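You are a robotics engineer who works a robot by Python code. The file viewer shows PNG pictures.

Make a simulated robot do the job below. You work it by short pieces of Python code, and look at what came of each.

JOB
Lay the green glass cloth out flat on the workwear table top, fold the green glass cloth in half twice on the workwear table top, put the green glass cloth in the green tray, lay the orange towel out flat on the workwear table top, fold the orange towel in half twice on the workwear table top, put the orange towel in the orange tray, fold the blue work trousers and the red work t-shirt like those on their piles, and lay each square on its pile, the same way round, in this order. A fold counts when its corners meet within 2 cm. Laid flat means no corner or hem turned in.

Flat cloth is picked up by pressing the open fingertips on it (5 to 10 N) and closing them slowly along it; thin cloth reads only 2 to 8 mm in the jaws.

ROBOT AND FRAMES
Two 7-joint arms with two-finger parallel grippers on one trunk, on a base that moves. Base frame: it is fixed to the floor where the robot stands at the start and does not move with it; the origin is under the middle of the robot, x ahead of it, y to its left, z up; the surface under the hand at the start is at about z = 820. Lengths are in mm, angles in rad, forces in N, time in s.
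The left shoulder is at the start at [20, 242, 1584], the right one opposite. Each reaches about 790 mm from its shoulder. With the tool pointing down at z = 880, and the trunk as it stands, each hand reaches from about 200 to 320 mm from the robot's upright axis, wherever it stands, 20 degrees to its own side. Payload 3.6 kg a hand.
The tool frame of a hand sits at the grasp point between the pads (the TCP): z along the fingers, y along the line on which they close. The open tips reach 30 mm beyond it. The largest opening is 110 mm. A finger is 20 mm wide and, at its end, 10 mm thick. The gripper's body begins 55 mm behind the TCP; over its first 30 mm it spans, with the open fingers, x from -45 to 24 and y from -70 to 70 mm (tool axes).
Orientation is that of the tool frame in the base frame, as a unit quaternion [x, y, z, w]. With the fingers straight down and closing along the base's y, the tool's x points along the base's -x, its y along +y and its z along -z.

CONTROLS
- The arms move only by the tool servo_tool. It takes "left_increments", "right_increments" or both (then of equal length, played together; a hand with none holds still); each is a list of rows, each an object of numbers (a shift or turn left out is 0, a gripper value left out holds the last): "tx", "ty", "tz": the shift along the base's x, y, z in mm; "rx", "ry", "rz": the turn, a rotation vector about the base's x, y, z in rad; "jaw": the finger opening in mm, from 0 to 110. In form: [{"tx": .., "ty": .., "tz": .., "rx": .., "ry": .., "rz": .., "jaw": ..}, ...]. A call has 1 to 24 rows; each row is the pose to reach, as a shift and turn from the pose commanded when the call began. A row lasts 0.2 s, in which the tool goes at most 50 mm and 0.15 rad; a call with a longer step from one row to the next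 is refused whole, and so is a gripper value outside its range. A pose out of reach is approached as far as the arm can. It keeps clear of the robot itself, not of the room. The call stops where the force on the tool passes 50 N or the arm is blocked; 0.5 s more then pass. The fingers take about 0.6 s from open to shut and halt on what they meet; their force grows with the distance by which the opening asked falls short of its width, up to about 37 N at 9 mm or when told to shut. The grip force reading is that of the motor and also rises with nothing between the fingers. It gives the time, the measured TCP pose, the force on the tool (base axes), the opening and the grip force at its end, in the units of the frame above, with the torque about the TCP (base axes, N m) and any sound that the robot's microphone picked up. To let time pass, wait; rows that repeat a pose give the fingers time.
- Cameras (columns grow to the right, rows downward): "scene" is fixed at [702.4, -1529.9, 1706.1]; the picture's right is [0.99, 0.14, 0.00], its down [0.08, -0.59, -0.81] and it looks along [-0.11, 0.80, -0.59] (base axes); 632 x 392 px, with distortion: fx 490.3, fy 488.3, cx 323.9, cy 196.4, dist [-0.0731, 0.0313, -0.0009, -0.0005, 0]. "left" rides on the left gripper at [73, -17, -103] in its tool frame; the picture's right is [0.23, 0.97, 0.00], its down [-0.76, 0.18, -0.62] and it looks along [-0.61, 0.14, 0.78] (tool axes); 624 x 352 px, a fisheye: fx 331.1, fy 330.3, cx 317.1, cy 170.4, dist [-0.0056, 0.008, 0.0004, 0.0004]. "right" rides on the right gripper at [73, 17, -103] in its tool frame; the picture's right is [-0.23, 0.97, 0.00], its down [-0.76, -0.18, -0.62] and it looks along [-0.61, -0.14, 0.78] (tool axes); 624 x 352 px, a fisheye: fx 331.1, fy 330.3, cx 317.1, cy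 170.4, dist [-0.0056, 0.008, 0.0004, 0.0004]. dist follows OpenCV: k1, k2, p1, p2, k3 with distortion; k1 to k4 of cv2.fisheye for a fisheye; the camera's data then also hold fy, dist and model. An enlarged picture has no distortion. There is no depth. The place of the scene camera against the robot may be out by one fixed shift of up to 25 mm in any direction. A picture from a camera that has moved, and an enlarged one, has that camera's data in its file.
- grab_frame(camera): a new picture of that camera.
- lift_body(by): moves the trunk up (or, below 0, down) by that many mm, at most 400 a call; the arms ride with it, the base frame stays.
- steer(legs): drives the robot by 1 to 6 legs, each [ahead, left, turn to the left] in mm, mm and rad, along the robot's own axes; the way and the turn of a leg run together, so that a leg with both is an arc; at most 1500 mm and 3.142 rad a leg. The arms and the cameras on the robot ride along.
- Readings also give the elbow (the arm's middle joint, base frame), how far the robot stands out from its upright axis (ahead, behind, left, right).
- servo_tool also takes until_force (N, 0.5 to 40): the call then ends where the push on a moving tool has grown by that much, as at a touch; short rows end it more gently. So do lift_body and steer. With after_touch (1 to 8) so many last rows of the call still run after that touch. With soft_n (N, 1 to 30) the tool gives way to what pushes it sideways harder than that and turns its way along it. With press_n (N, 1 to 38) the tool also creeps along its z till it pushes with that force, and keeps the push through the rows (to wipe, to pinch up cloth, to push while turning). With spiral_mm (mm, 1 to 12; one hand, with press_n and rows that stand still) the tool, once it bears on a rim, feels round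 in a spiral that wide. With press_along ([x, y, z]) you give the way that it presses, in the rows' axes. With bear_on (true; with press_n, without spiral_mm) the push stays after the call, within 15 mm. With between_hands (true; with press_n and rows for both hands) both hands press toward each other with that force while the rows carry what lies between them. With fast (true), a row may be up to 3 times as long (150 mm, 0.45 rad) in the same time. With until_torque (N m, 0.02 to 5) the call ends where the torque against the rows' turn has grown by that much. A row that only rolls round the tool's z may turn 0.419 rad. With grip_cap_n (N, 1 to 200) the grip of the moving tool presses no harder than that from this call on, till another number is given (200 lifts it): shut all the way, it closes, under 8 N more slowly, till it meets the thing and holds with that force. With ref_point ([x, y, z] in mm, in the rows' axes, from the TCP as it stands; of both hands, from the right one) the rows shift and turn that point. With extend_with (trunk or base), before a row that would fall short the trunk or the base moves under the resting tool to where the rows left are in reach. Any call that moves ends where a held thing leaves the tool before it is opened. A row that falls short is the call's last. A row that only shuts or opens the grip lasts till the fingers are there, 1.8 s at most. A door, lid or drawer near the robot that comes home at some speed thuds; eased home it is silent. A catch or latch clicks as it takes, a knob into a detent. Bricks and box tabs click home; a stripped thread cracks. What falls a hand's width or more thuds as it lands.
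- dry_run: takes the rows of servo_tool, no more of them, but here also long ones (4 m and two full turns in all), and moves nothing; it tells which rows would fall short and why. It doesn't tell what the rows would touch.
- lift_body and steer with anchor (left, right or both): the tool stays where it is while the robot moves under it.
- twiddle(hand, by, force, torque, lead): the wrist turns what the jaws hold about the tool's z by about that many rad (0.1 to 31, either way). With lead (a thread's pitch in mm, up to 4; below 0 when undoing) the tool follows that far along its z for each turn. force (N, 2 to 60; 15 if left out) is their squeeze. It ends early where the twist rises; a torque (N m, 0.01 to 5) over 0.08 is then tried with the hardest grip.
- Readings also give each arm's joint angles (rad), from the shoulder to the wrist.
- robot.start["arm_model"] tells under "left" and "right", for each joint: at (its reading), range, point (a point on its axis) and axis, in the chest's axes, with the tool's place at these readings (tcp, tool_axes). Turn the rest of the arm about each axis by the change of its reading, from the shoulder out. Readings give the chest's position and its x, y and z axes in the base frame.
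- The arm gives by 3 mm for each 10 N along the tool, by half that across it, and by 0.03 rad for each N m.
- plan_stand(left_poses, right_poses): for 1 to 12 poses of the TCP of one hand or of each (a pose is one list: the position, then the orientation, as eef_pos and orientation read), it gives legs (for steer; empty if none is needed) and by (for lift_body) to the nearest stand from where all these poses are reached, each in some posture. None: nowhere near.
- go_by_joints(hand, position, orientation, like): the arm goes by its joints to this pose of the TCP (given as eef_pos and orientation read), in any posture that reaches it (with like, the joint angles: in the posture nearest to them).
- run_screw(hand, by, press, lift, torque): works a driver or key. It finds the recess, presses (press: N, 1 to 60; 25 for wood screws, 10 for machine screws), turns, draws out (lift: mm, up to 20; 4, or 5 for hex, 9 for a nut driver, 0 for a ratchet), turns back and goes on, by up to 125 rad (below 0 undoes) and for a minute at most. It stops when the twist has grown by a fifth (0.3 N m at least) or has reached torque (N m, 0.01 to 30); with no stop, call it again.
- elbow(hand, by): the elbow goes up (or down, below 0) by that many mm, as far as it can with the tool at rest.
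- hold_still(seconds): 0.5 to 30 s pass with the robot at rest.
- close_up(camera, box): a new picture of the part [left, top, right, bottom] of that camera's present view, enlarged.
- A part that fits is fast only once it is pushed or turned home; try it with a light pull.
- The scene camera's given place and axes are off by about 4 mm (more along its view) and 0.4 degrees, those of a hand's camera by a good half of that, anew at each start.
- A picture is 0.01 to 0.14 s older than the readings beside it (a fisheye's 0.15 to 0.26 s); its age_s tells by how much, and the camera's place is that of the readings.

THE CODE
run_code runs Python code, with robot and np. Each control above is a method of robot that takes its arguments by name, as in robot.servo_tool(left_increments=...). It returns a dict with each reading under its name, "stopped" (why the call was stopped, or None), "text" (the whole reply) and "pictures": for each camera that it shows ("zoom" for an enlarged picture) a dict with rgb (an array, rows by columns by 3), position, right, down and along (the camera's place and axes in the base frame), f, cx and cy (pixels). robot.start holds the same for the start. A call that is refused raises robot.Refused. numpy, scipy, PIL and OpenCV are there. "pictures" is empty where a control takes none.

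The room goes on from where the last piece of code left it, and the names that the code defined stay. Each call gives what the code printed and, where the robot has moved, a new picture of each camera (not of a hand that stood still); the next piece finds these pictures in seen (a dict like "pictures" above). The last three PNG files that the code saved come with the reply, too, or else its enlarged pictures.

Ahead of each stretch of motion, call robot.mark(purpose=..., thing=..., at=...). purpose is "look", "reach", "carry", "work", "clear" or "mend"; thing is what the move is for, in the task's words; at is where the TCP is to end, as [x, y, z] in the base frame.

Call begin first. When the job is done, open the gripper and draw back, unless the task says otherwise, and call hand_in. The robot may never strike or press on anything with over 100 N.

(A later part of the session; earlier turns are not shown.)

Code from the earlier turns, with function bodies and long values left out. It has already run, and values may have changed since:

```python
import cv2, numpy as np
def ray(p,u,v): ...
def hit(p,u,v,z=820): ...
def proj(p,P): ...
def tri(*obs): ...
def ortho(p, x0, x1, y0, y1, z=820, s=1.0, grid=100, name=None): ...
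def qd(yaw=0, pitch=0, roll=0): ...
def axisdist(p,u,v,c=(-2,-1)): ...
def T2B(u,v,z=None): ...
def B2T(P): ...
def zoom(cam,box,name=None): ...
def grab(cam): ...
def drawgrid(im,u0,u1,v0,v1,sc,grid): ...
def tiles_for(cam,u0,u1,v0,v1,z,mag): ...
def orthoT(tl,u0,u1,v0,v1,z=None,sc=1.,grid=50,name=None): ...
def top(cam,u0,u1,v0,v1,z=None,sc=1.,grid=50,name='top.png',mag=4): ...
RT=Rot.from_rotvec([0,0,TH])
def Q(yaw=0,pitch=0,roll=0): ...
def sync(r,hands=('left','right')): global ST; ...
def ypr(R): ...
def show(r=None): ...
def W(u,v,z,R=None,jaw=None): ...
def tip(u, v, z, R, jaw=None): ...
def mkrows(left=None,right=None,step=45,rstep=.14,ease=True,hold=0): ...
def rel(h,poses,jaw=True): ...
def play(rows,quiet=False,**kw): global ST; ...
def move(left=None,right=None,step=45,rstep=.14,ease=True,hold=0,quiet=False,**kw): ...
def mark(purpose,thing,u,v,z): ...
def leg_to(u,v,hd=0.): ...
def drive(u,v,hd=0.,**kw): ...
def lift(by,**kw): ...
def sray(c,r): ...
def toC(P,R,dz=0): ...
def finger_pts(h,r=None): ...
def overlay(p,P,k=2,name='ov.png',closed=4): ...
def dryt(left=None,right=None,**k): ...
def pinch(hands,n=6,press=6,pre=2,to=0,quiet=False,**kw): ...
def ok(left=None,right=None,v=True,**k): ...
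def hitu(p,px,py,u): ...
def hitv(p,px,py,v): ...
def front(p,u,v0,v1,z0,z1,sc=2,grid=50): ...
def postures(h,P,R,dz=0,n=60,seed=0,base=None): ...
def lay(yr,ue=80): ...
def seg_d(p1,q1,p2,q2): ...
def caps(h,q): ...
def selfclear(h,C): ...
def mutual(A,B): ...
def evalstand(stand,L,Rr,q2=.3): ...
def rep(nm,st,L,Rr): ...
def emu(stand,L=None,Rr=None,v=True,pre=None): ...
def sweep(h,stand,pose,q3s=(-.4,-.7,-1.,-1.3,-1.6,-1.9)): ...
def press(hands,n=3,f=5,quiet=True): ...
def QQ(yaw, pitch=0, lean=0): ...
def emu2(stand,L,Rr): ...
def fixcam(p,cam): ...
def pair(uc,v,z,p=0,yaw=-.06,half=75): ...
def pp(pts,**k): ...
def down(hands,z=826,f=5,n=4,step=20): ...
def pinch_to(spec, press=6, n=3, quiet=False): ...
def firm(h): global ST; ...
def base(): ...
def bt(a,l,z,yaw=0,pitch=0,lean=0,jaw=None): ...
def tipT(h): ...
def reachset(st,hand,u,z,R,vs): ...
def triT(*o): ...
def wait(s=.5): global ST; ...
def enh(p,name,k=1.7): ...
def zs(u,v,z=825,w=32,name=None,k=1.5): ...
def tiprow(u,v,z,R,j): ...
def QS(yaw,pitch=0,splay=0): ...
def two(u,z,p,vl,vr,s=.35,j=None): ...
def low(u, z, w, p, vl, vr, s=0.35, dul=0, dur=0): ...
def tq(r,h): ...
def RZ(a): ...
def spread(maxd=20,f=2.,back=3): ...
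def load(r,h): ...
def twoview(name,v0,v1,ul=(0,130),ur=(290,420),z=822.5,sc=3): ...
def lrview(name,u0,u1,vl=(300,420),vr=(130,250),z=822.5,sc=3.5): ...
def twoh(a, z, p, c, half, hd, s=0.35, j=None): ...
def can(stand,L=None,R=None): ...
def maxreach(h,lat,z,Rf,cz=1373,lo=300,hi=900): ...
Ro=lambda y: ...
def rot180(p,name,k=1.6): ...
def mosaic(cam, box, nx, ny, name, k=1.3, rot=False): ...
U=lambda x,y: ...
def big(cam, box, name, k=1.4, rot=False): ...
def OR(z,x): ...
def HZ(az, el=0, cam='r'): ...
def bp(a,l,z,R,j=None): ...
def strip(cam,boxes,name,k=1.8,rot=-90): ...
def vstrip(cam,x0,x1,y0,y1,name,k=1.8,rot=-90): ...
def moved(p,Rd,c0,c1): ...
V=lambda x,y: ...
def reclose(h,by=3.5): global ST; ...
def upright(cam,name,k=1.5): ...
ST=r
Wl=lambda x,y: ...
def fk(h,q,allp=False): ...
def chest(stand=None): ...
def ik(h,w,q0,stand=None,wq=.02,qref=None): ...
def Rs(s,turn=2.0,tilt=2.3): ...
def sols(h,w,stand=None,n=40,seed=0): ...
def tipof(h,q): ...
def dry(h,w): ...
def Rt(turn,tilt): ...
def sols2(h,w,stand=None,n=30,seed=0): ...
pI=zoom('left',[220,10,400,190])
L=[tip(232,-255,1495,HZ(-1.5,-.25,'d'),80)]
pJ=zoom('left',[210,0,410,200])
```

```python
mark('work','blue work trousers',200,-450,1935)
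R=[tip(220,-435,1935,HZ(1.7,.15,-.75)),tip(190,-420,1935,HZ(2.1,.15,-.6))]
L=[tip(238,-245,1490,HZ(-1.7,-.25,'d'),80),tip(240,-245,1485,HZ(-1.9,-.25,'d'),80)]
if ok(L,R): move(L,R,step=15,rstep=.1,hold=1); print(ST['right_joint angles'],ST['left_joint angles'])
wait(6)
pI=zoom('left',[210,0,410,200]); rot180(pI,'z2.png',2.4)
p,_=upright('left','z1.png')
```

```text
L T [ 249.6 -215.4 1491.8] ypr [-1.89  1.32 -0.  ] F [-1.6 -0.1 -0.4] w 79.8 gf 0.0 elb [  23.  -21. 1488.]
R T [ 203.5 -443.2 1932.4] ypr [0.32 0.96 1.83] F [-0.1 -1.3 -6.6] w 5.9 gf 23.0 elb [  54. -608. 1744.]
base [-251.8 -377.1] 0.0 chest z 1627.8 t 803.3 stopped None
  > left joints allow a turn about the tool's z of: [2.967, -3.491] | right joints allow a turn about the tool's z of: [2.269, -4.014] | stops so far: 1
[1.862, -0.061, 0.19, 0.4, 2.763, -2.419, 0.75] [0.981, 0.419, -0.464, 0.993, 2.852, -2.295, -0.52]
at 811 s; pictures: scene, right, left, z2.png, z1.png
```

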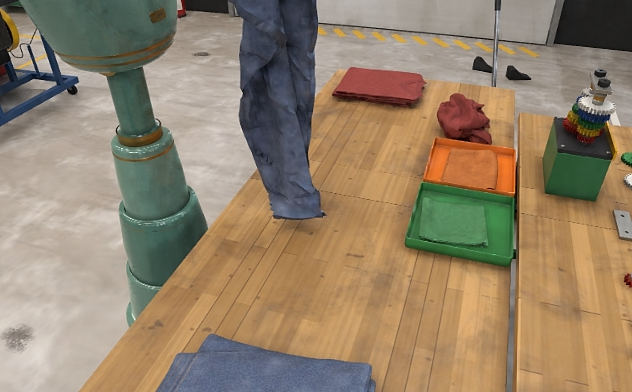

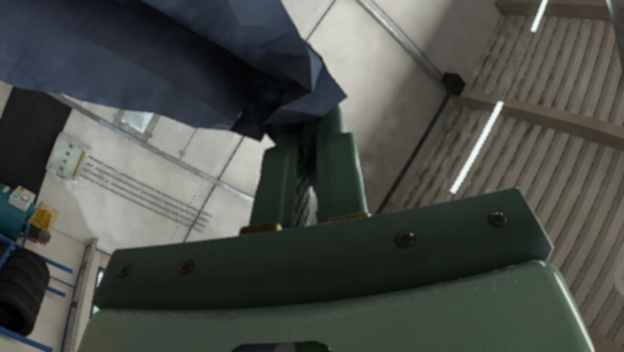

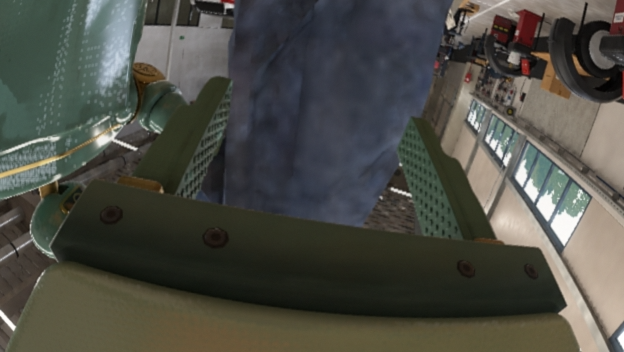

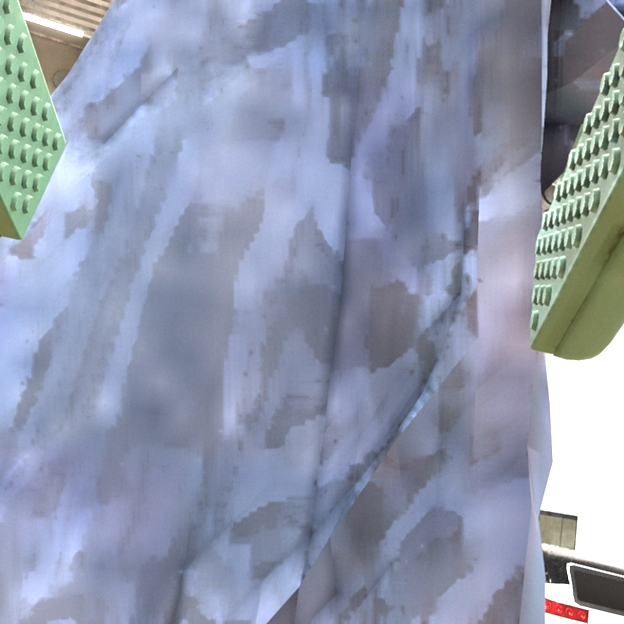

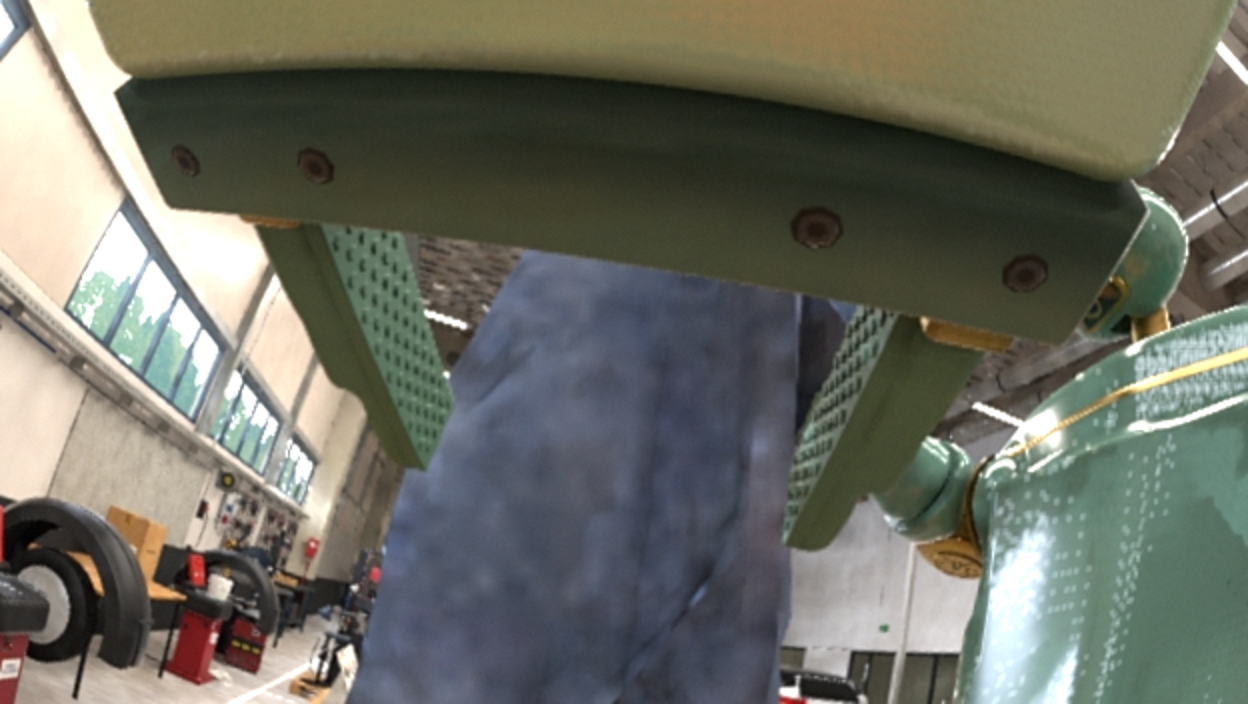

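```python
mark('reach','blue work trousers',120,-290,1505)
R=[tip(215,-425,1935,HZ(2.0,.15,-.6)),tip(235,-430,1935,HZ(1.85,.15,-.6))]
L=[tip(150,-215,1490,HZ(-1.4,-.25,'d'),80),tip(105,-275,1495,HZ(-.9,-.25,'d'),80)]
if ok(L,R): move(L,R,step=22,rstep=.12,hold=1); print(ST['right_joint angles'],ST['left_joint angles'])
wait(4)
pI=zoom('left',[210,0,410,200]); rot180(pI,'z2.png',2.4)
p,_=upright('left','z1.png')
```

```text
9 rows: left hand would fall short: row 9 (row 9: joint 4 at its end (1 is at the shoulder); short by 18.0 mm and 0.07 rad; the last pose is in reach with the trunk moved by -250.0 mm; with extend_with the robot looks for a place from which the rows are in reach)
at 817 s; pictures: scene, z2.png, z1.png
```

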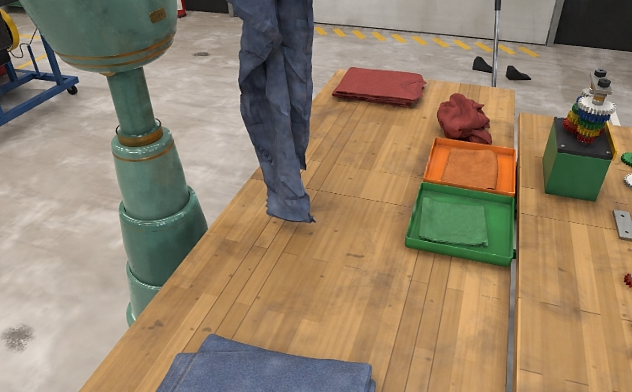

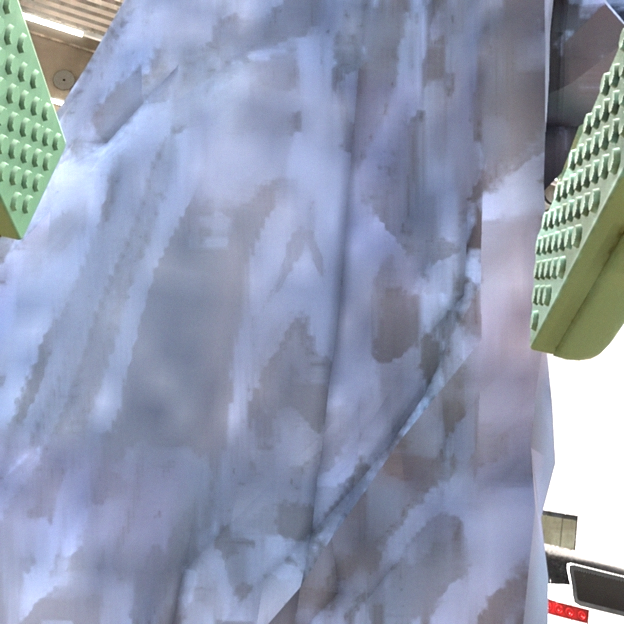

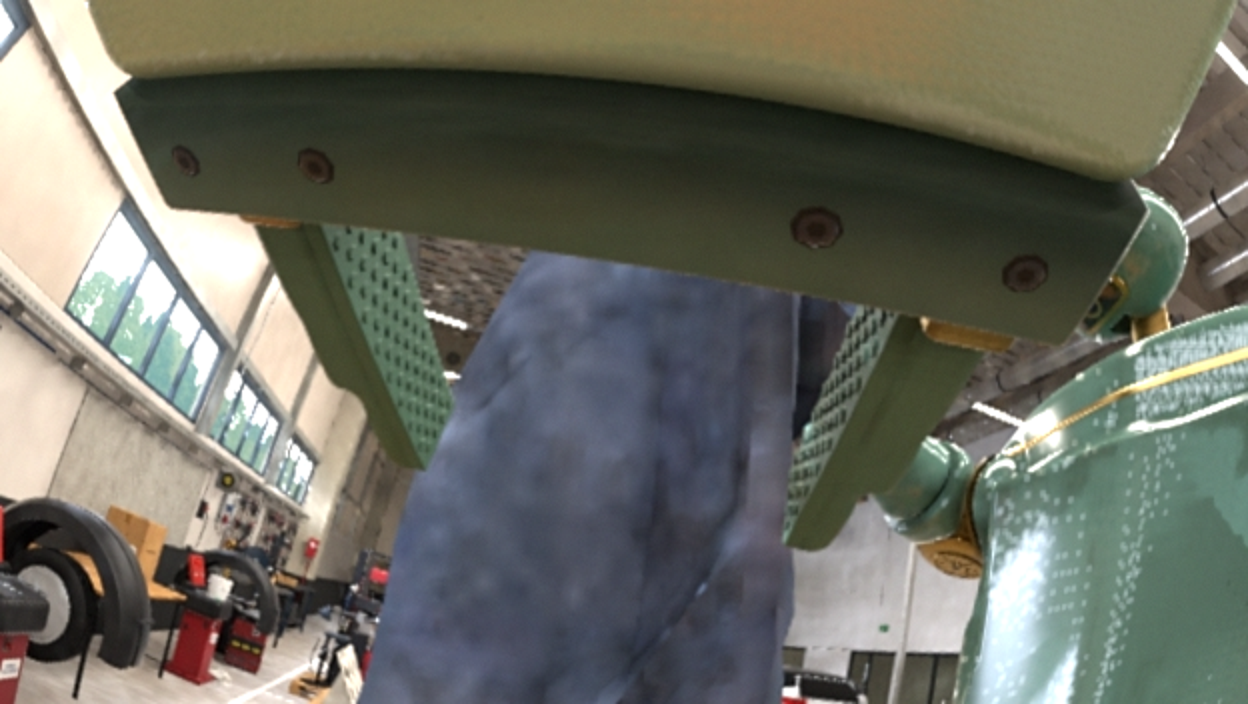

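```python
R=[tip(220,-430,1935,HZ(1.9,.15,-.6)),tip(250,-445,1935,HZ(1.65,.15,-.6))]
L=[tip(175,-235,1488,HZ(-1.5,-.25,'d'),80),tip(150,-290,1490,HZ(-1.1,-.25,'d'),80)]
if ok(L,R):
    move(L,R,step=22,rstep=.1,hold=1); print(ST['right_joint angles'],ST['left_joint angles'])
    wait(4)
    pI=zoom('left',[210,0,410,200]); rot180(pI,'z2.png',2.4)
    p,_=upright('left','z1.png')
```

```text
L T [ 136.3 -259.6 1498.7] ypr [-1.1   1.32 -0.  ] F [0.9 0.2 0.1] w 79.8 gf 0.2 elb [-146.   -7. 1358.]
R T [ 251.2 -472.3 1932.3] ypr [-0.13  0.96  1.83] F [-0.5  0.5 -6.2] w 5.9 gf 22.7 elb [  74. -619. 1692.]
base [-251.8 -377.1] 0.0 chest z 1627.7 t 820.9 stopped None
  > left joints allow a turn about the tool's z of: [2.967, -2.967] | right joints allow a turn about the tool's z of: [2.618, -3.84] | stops so far: 1
[1.686, -0.014, 0.211, 0.833, 2.243, -2.018, 0.653] [0.204, 0.447, -0.091, 2.3, 1.684, -1.379, -0.042]
at 826 s; pictures: scene, right, left, z2.png, z1.png
```

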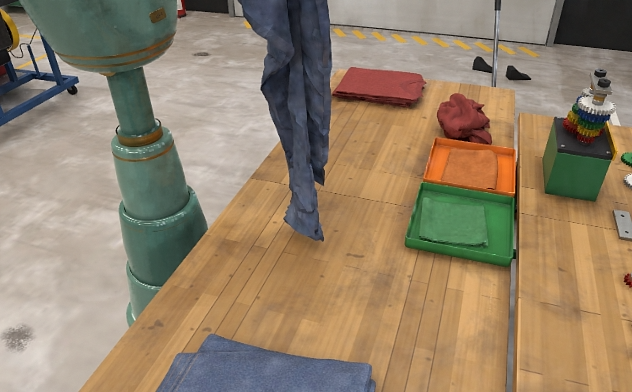

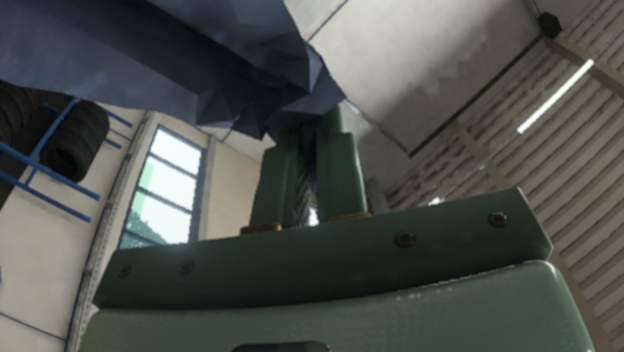

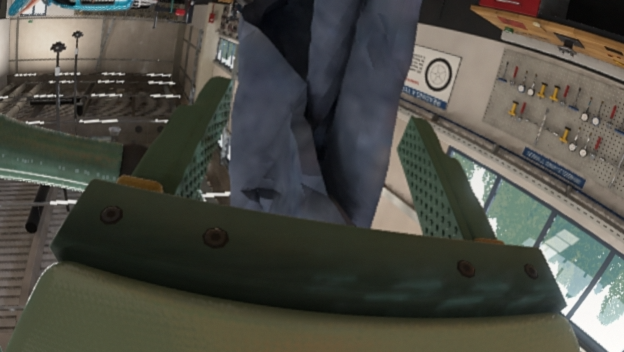

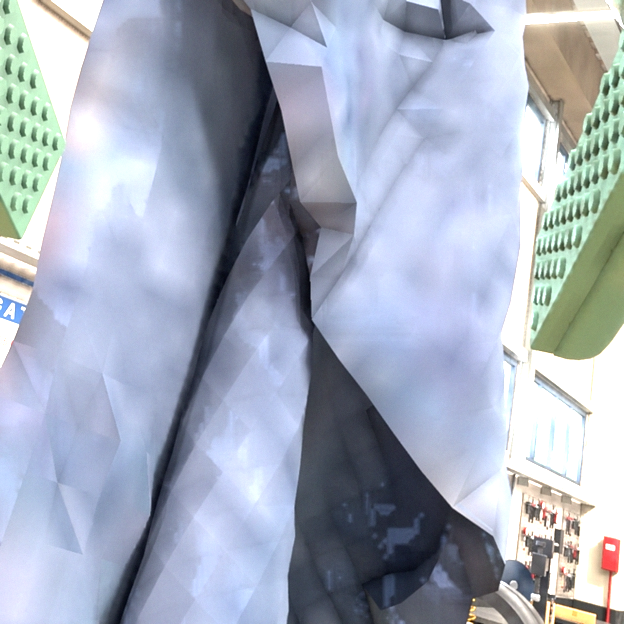

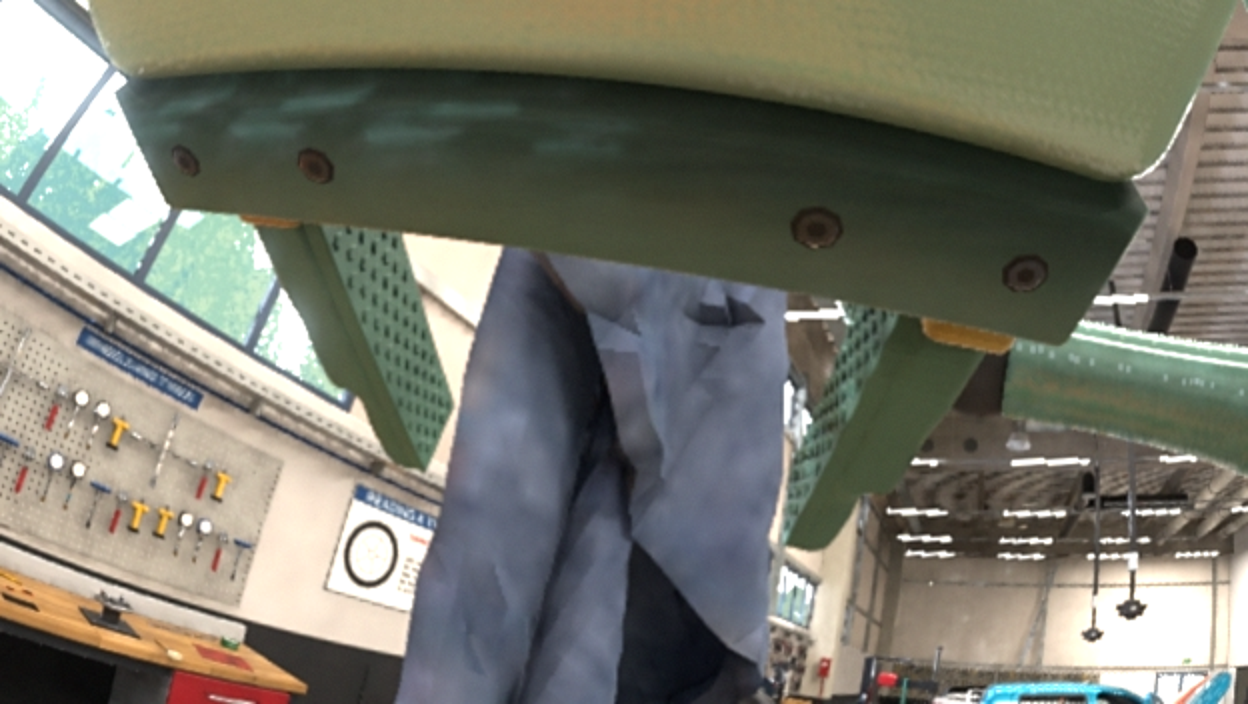

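```python
R=[tip(275,-448,1935,HZ(1.45,.15,-.6)),tip(298,-450,1935,HZ(1.2,.15,-.6))]
L=[tip(145,-310,1475,HZ(-1.0,-.25,'d'),80),tip(150,-335,1460,HZ(-.9,-.25,'d'),80)]
if ok(L,R):
    move(L,R,step=15,rstep=.08,hold=1); print(ST['right_joint angles'],ST['left_joint angles'])
    wait(5)
    pK=zoom('left',[210,0,410,200]); rot180(pK,'z2.png',2.4)
    pKs=zoom('scene',[220,0,340,75]); enh(pKs,'z1.png',1.8)
```

```text
L T [ 131.  -308.5 1468.7] ypr [-0.9   1.32 -0.  ] F [0.1 0.8 0.1] w 79.8 gf 0.0 elb [-182.  -76. 1323.]
R T [ 286.9 -476.5 1931.4] ypr [-0.59  0.96  1.84] F [ 0.9  0.8 -6.9] w 5.9 gf 22.1 elb [  76. -620. 1654.]
base [-251.8 -377.1] 0.0 chest z 1626.5 t 832.5 stopped None
  > left joints allow a turn about the tool's z of: [5.585, -1.571] | right joints allow a turn about the tool's z of: [2.269, -3.665] | stops so far: 1
[1.56, -0.017, 0.136, 1.18, 1.742, -1.682, 0.679] [0.072, 0.208, -0.222, 2.396, 1.183, -1.353, 0.056]
at 839 s; pictures: scene, right, left, z2.png, z1.png
```

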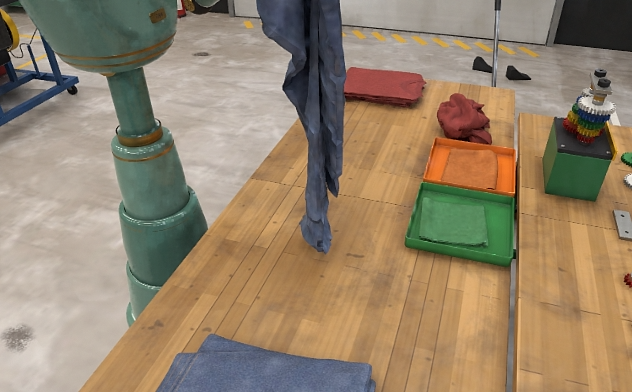

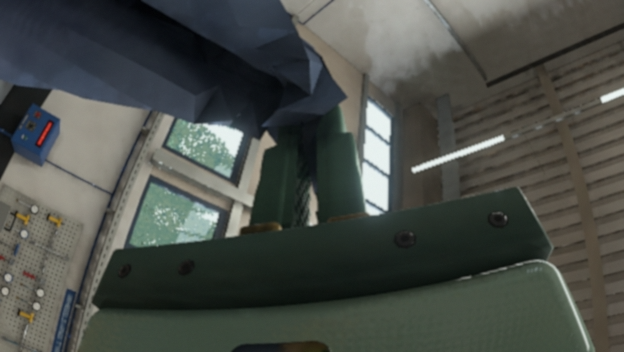

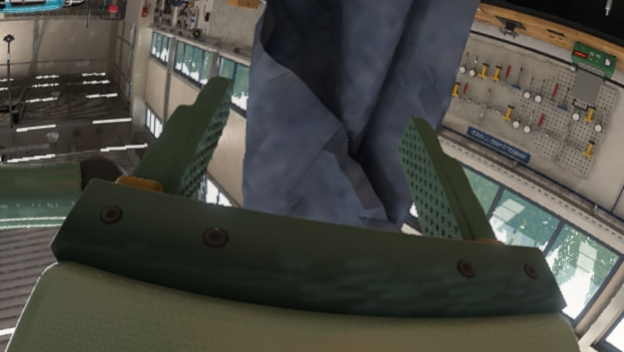

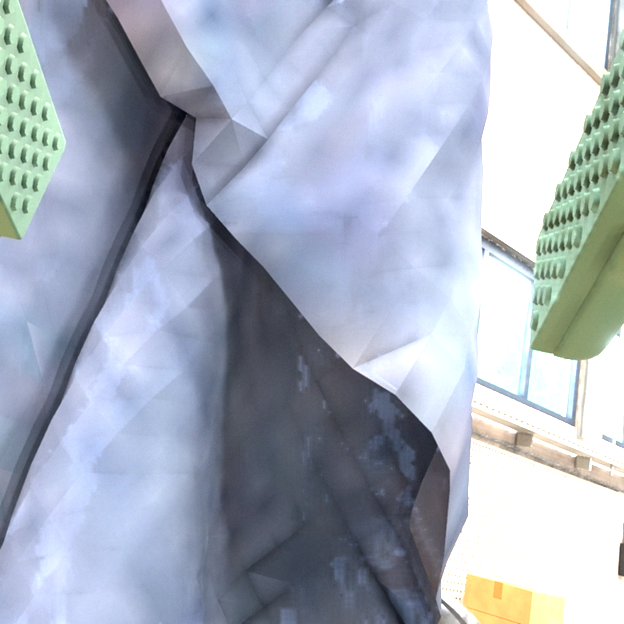

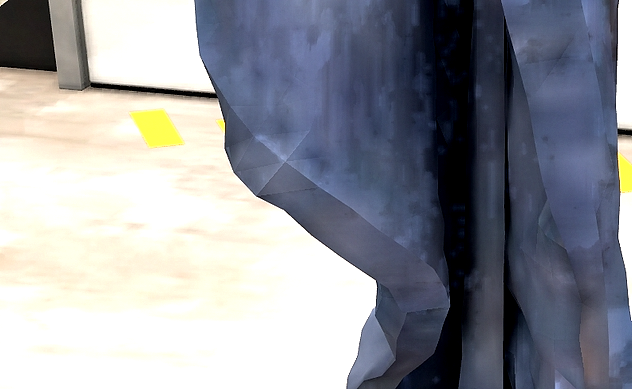

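```python
mark('reach','blue work trousers',300,-190,1600)
L=[tip(175,-265,1490,HZ(-1.05,-.25,'d'),80),tip(240,-205,1575,HZ(-1.2,-.3,'d'),80)]
if ok(L):
    move(L,step=30,hold=2); wait(.5)
    pK=zoom('left',[250,10,430,190]); rot180(pK,'z2.png',2.4)
    p,_=upright('left','z1.png')
```

```text
L T [ 228.9 -175.1 1586.1] ypr [-1.21  1.27  0.01] F [-0.9  0.5  0.1] w 79.8 gf 0.1 elb [ -51.   48. 1452.]
R T [ 286.7 -476.2 1931.5] ypr [-0.58  0.96  1.84] F [ 0.2  0.6 -6.4] w 5.9 gf 22.9 elb [  76. -620. 1654.]
base [-251.8 -377.1] 0.0 chest z 1626.3 t 841.8 stopped None
  > left joints allow a turn about the tool's z of: [3.491, -3.84] | stops so far: 1
at 844 s; pictures: scene, left, z2.png, z1.png
```

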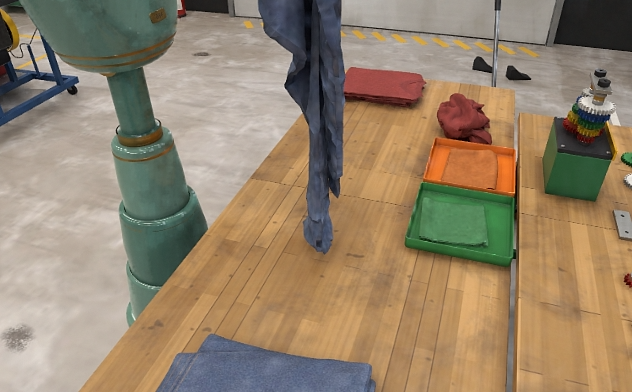

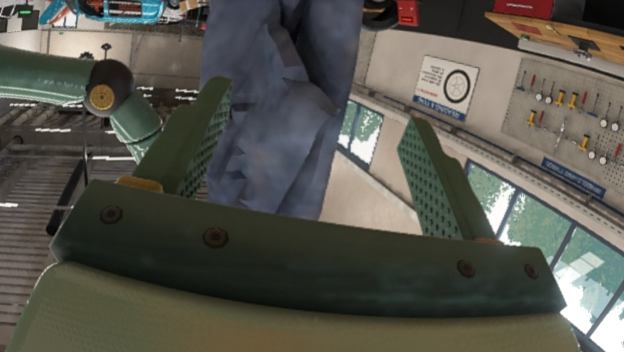

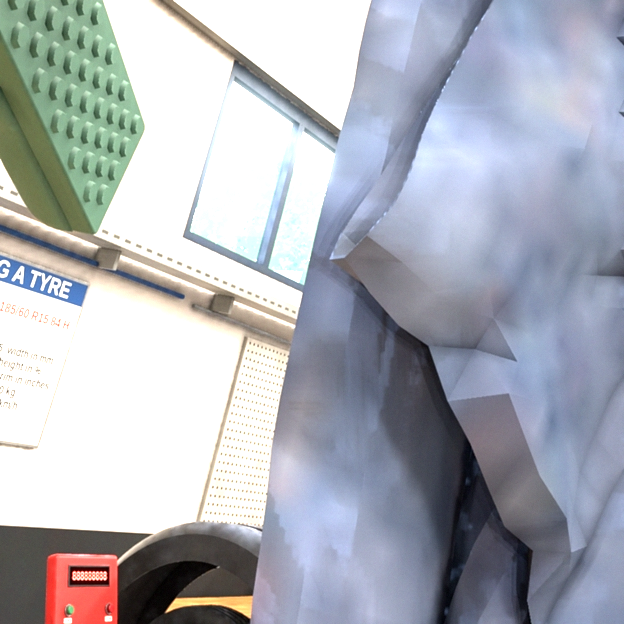

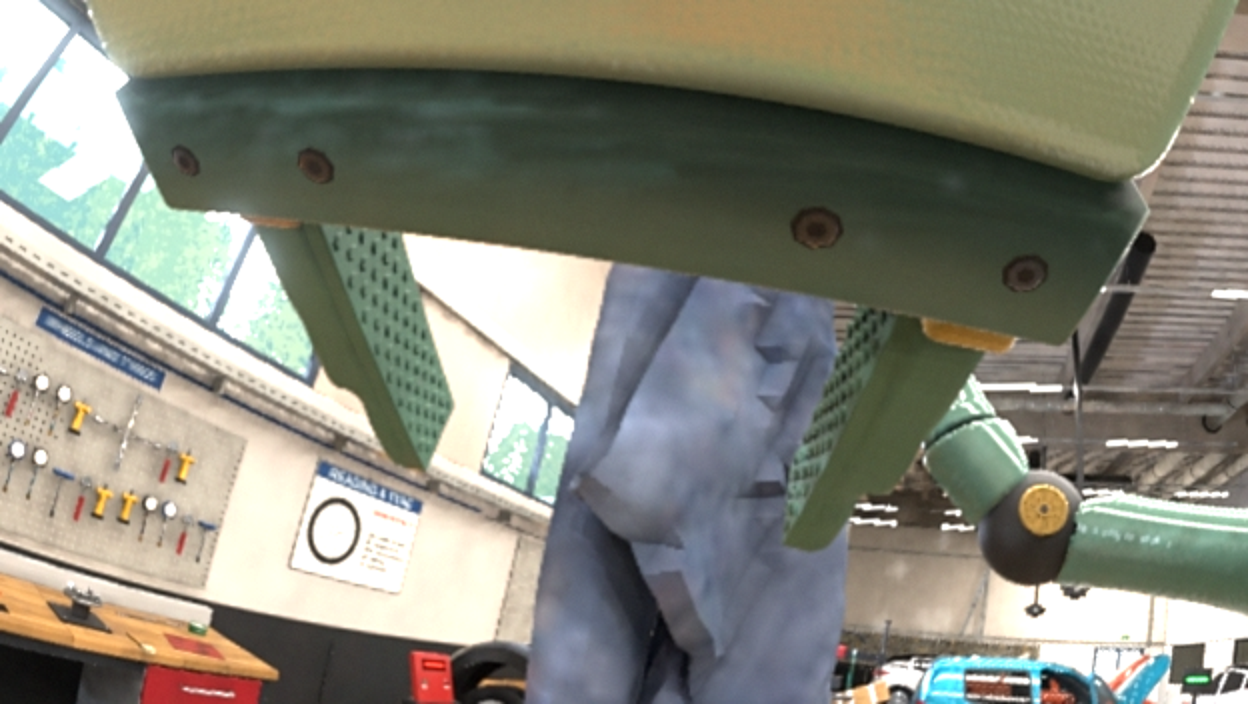

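```python
L=[tip(318,-225,1600,HZ(-1.55,-.25,'d'),80)]
if ok(L):
    move(L,step=30,hold=2); wait(.5)
    pL=zoom('left',[220,10,400,190]); rot180(pL,'z2.png',2.4); print(ST['left_joint angles'])
```

```text
L T [ 318.2 -193.2 1609.3] ypr [-1.55  1.33 -0.01] F [ 0.7 -0.6 -0.6] w 79.8 gf 0.1 elb [  45.  -22. 1546.]
R T [ 287.4 -476.4 1931.3] ypr [-0.58  0.96  1.84] F [ 0.3 -0.8 -6.5] w 5.9 gf 22.3 elb [  76. -620. 1654.]
base [-251.8 -377.1] 0.0 chest z 1626.3 t 849.8 stopped None
  > left joints allow a turn about the tool's z of: [3.142, -3.665] | stops so far: 1
[1.19, 0.419, -0.353, 0.939, 2.562, -2.028, -0.419]
at 851 s; pictures: scene, left, z2.png
```

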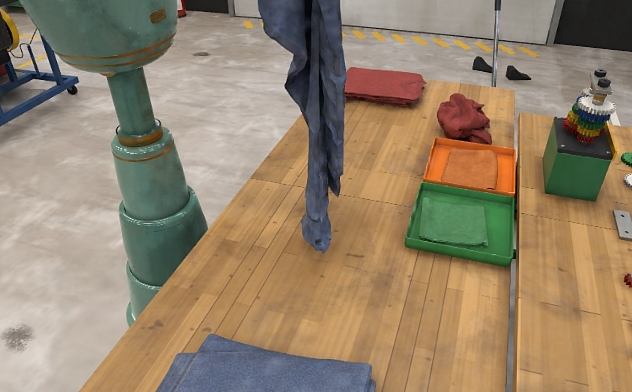

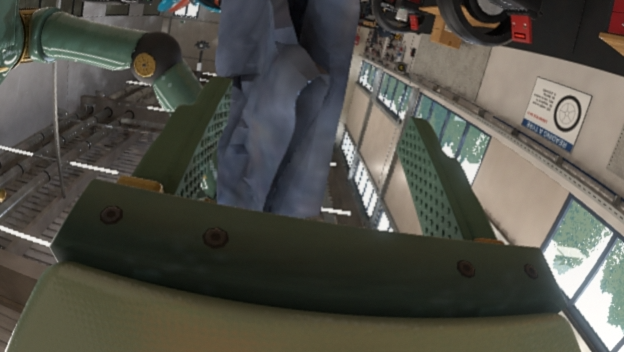

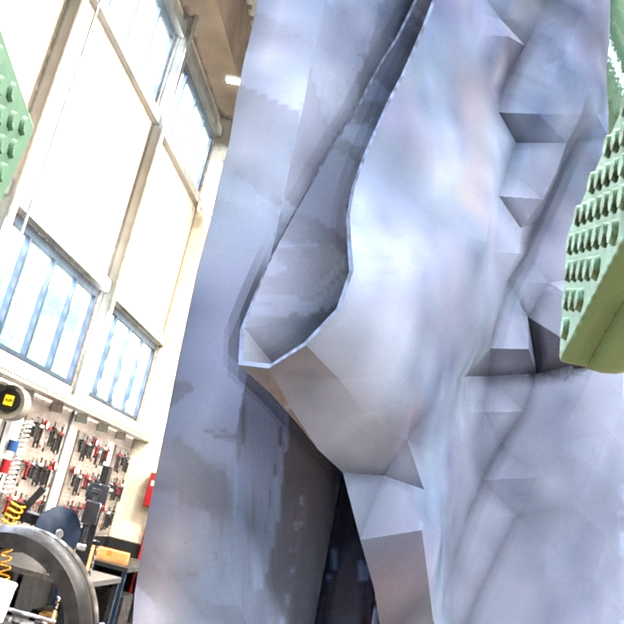

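```python
for nm,a,b in[('corner',(332,260),(240,363)),('c2',(344,259),(272,366)),('c3',(368,236),(305,344)),('kink',(430,345),(343,472)),('bulge',(390,207),(351,272)),('edge up',(440,95),(385,100)),('edge2',(385,165),(290,215))]:
    print(nm,triT((pK,*U(*a)),(pL,*U(*b))))
print(tipT('left'))
```

```text
corner (array([ 336.8, -349.3, 1598.5]), array([0.8, 0.8]))
c2 (array([ 327.6, -340.7, 1598.1]), array([1.1, 1.1]))
c3 (array([ 320.7, -339.5, 1605.3]), array([0.7, 0.7]))
kink (array([ 306.5, -367.7, 1580. ]), array([0.6, 0.6]))
bulge (array([ 312.8, -333.6, 1618.6]), array([5.8, 5.8]))
edge up (array([ 312.7, -345.6, 1665. ]), array([10.8, 10.8]))
edge2 (array([ 334.9, -364.7, 1639.5]), array([4.6, 4.6]))
[ 318.47 -222.11 1601.95]
at 851 s; pictures: none, as the robot has not moved
```

```python
Rg=HZ(-1.8,-.15,'d'); zg=RT.inv().apply(Rg.apply([0,0,1])); C0=np.array([315.,-358,1611])
mark('reach','blue work trousers',*(C0-30*zg))
L=[tip(*(C0-65*zg),Rg,66),tip(*C0,Rg,64)]
if ok(L):
    move(L,step=22,hold=2); wait(.5)
    pM=zoom('left',[220,10,420,200]); rot180(pM,'z2.png',2.4)
```

```text
5 rows: left hand would fall short: row 3 (row 3: the arm is stretched; short by 17.0 mm and 0.052 rad; another posture of the arm reaches the last pose; with extend_with the robot looks for a place from which the rows are in reach)
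at 852 s; pictures: scene
```

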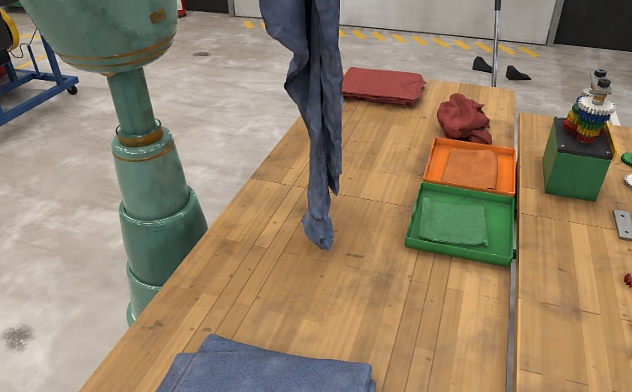

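```python
Rg=HZ(-1.6,-.15,'d'); zg=RT.inv().apply(Rg.apply([0,0,1])); C0=np.array([314.,-362,1611])
L=[tip(*(C0-65*zg),Rg,66),tip(*C0,Rg,64)]
if ok(L+[tip(340,-363,1611,Rg,0)]):
    move(L,step=22,hold=2); wait(.5)
    pM=zoom('left',[220,10,420,200]); rot180(pM,'z2.png',2.4)
```

```text
L T [ 314.5 -329.8 1616.7] ypr [-1.59  1.42 -0.01] F [ 1.5 -0.5 -0.4] w 64.3 gf 0.0 elb [  58.  -90. 1526.]
R T [ 287.  -476.2 1931.4] ypr [-0.58  0.96  1.84] F [ 0.2 -0.3 -6. ] w 5.9 gf 22.8 elb [  76. -620. 1654.]
base [-251.8 -377.1] 0.0 chest z 1626.3 t 856.7 stopped None
  > left joints allow a turn about the tool's z of: [2.793, -3.84] | stops so far: 1
at 858 s; pictures: scene, left, z2.png
```

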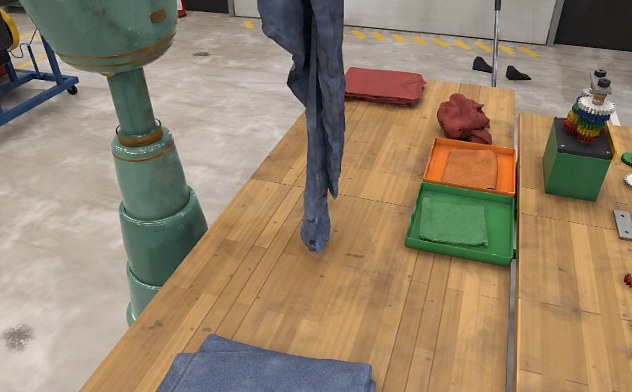

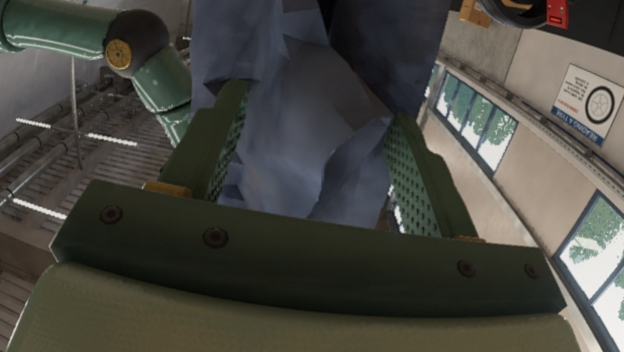

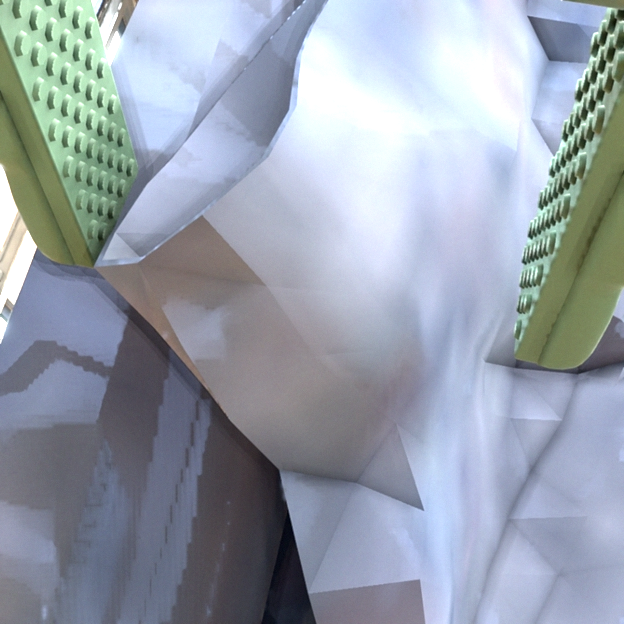

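```python
rows=[tiprow(314,-369,1610,Rg,64),tiprow(322,-370,1610,Rg,46),tiprow(331,-370,1610,Rg,26),tiprow(337,-370,1610,Rg,0),tiprow(338,-370,1610,Rg,0),tiprow(338,-370,1610.3,Rg,0)]
play({'left':rows}); wait(.5); print(ST['left_grip_width'],ST['left_gripper_force'])
pM=zoom('left',[220,10,420,200]); rot180(pM,'z2.png',2.4)
```

```text
L T [ 338.5 -337.7 1615.1] ypr [-1.58  1.43 -0.03] F [-0.1  0.1  0.3] w 3.2 gf 37.3 elb [  68. -110. 1553.]
R T [ 287.3 -476.2 1931.3] ypr [-0.58  0.96  1.84] F [ 0.3 -0.1 -7. ] w 5.9 gf 22.2 elb [  76. -620. 1654.]
base [-251.8 -377.1] 0.0 chest z 1626.3 t 862.7 stopped None
  > left joints allow a turn about the tool's z of: [2.618, -3.84] | stops so far: 1
3.2 36.9
at 864 s; pictures: scene, left, z2.png
```

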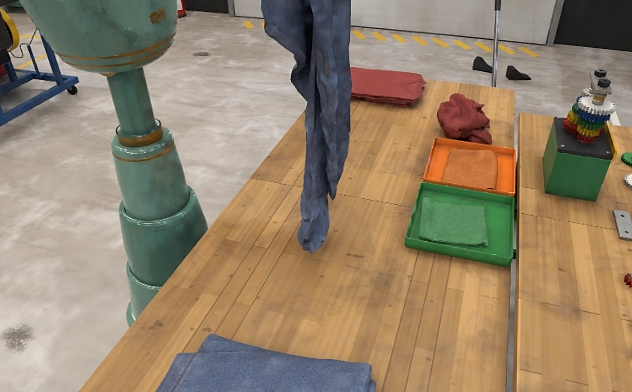

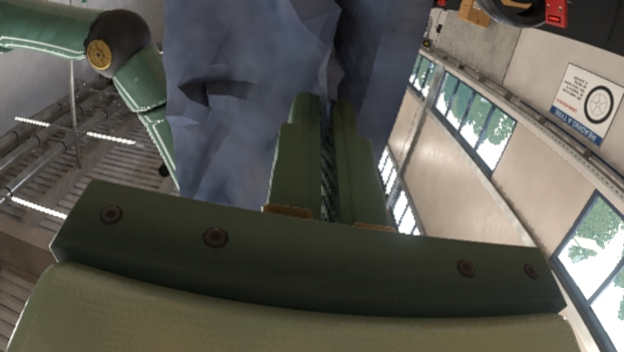

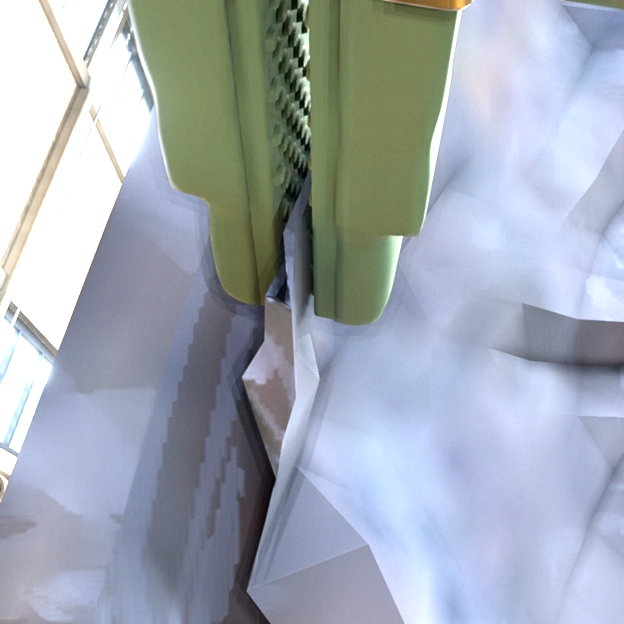

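```python
mark('work','blue work trousers',265,-190,1935)
L=[tip(310,-300,1660,HZ(-1.5,-.1,'d')),tip(285,-240,1780,HZ(-1.4,0,'d')),tip(272,-218,1880,HZ(-1.3,.05,'d')),tip(270,-215,1935,HZ(-1.25,.1,'d'))]
R=[tip(292,-475,1935,HZ(1.2,.15,-.5)),tip(282,-520,1935,HZ(1.2,.13,-.3)),tip(273,-545,1935,HZ(1.25,.1,-.1)),tip(270,-550,1935,HZ(1.25,.1,'d'))]
if ok(L,R):
    move(L,R,step=25,hold=1); wait(3); print(ST['left_mean force'],ST['right_mean force'],ST['left_joint angles'],ST['right_joint angles'])
upright('left','z1.png'); upright('right','z2.png')
big('scene',[200,0,400,240],'z3.png',1.6)
```

```text
!! right off by 8.7 0.007
L T [ 260.3 -189.7 1930.8] ypr [1.91 1.48 3.11] F [ -0.3 -14.5  -4.2] w 3.2 gf 36.7 elb [  49.   -9. 1670.]
R T [ 260.  -570.9 1936.4] ypr [-1.91  1.47 -3.11] F [-0.7 14.7 -1.8] w 6.0 gf 22.4 elb [  69. -672. 1668.]
base [-251.8 -377.1] 0.0 chest z 1626.2 t 868.7 stopped None
  > left joints allow a turn about the tool's z of: [3.316, -3.316] | right joints allow a turn about the tool's z of: [3.316, -3.316] | stops so far: 1
[-2.9, -14.29, -4.43] [2.64, 14.19, -2.1] [1.616, 0.449, -0.288, 1.147, 2.304, -1.546, 0.016] [1.614, 0.152, 0.223, 1.131, 2.016, -1.977, 0.216]
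at 875 s; pictures: scene, right, left, z1.png, z2.png, z3.png
```

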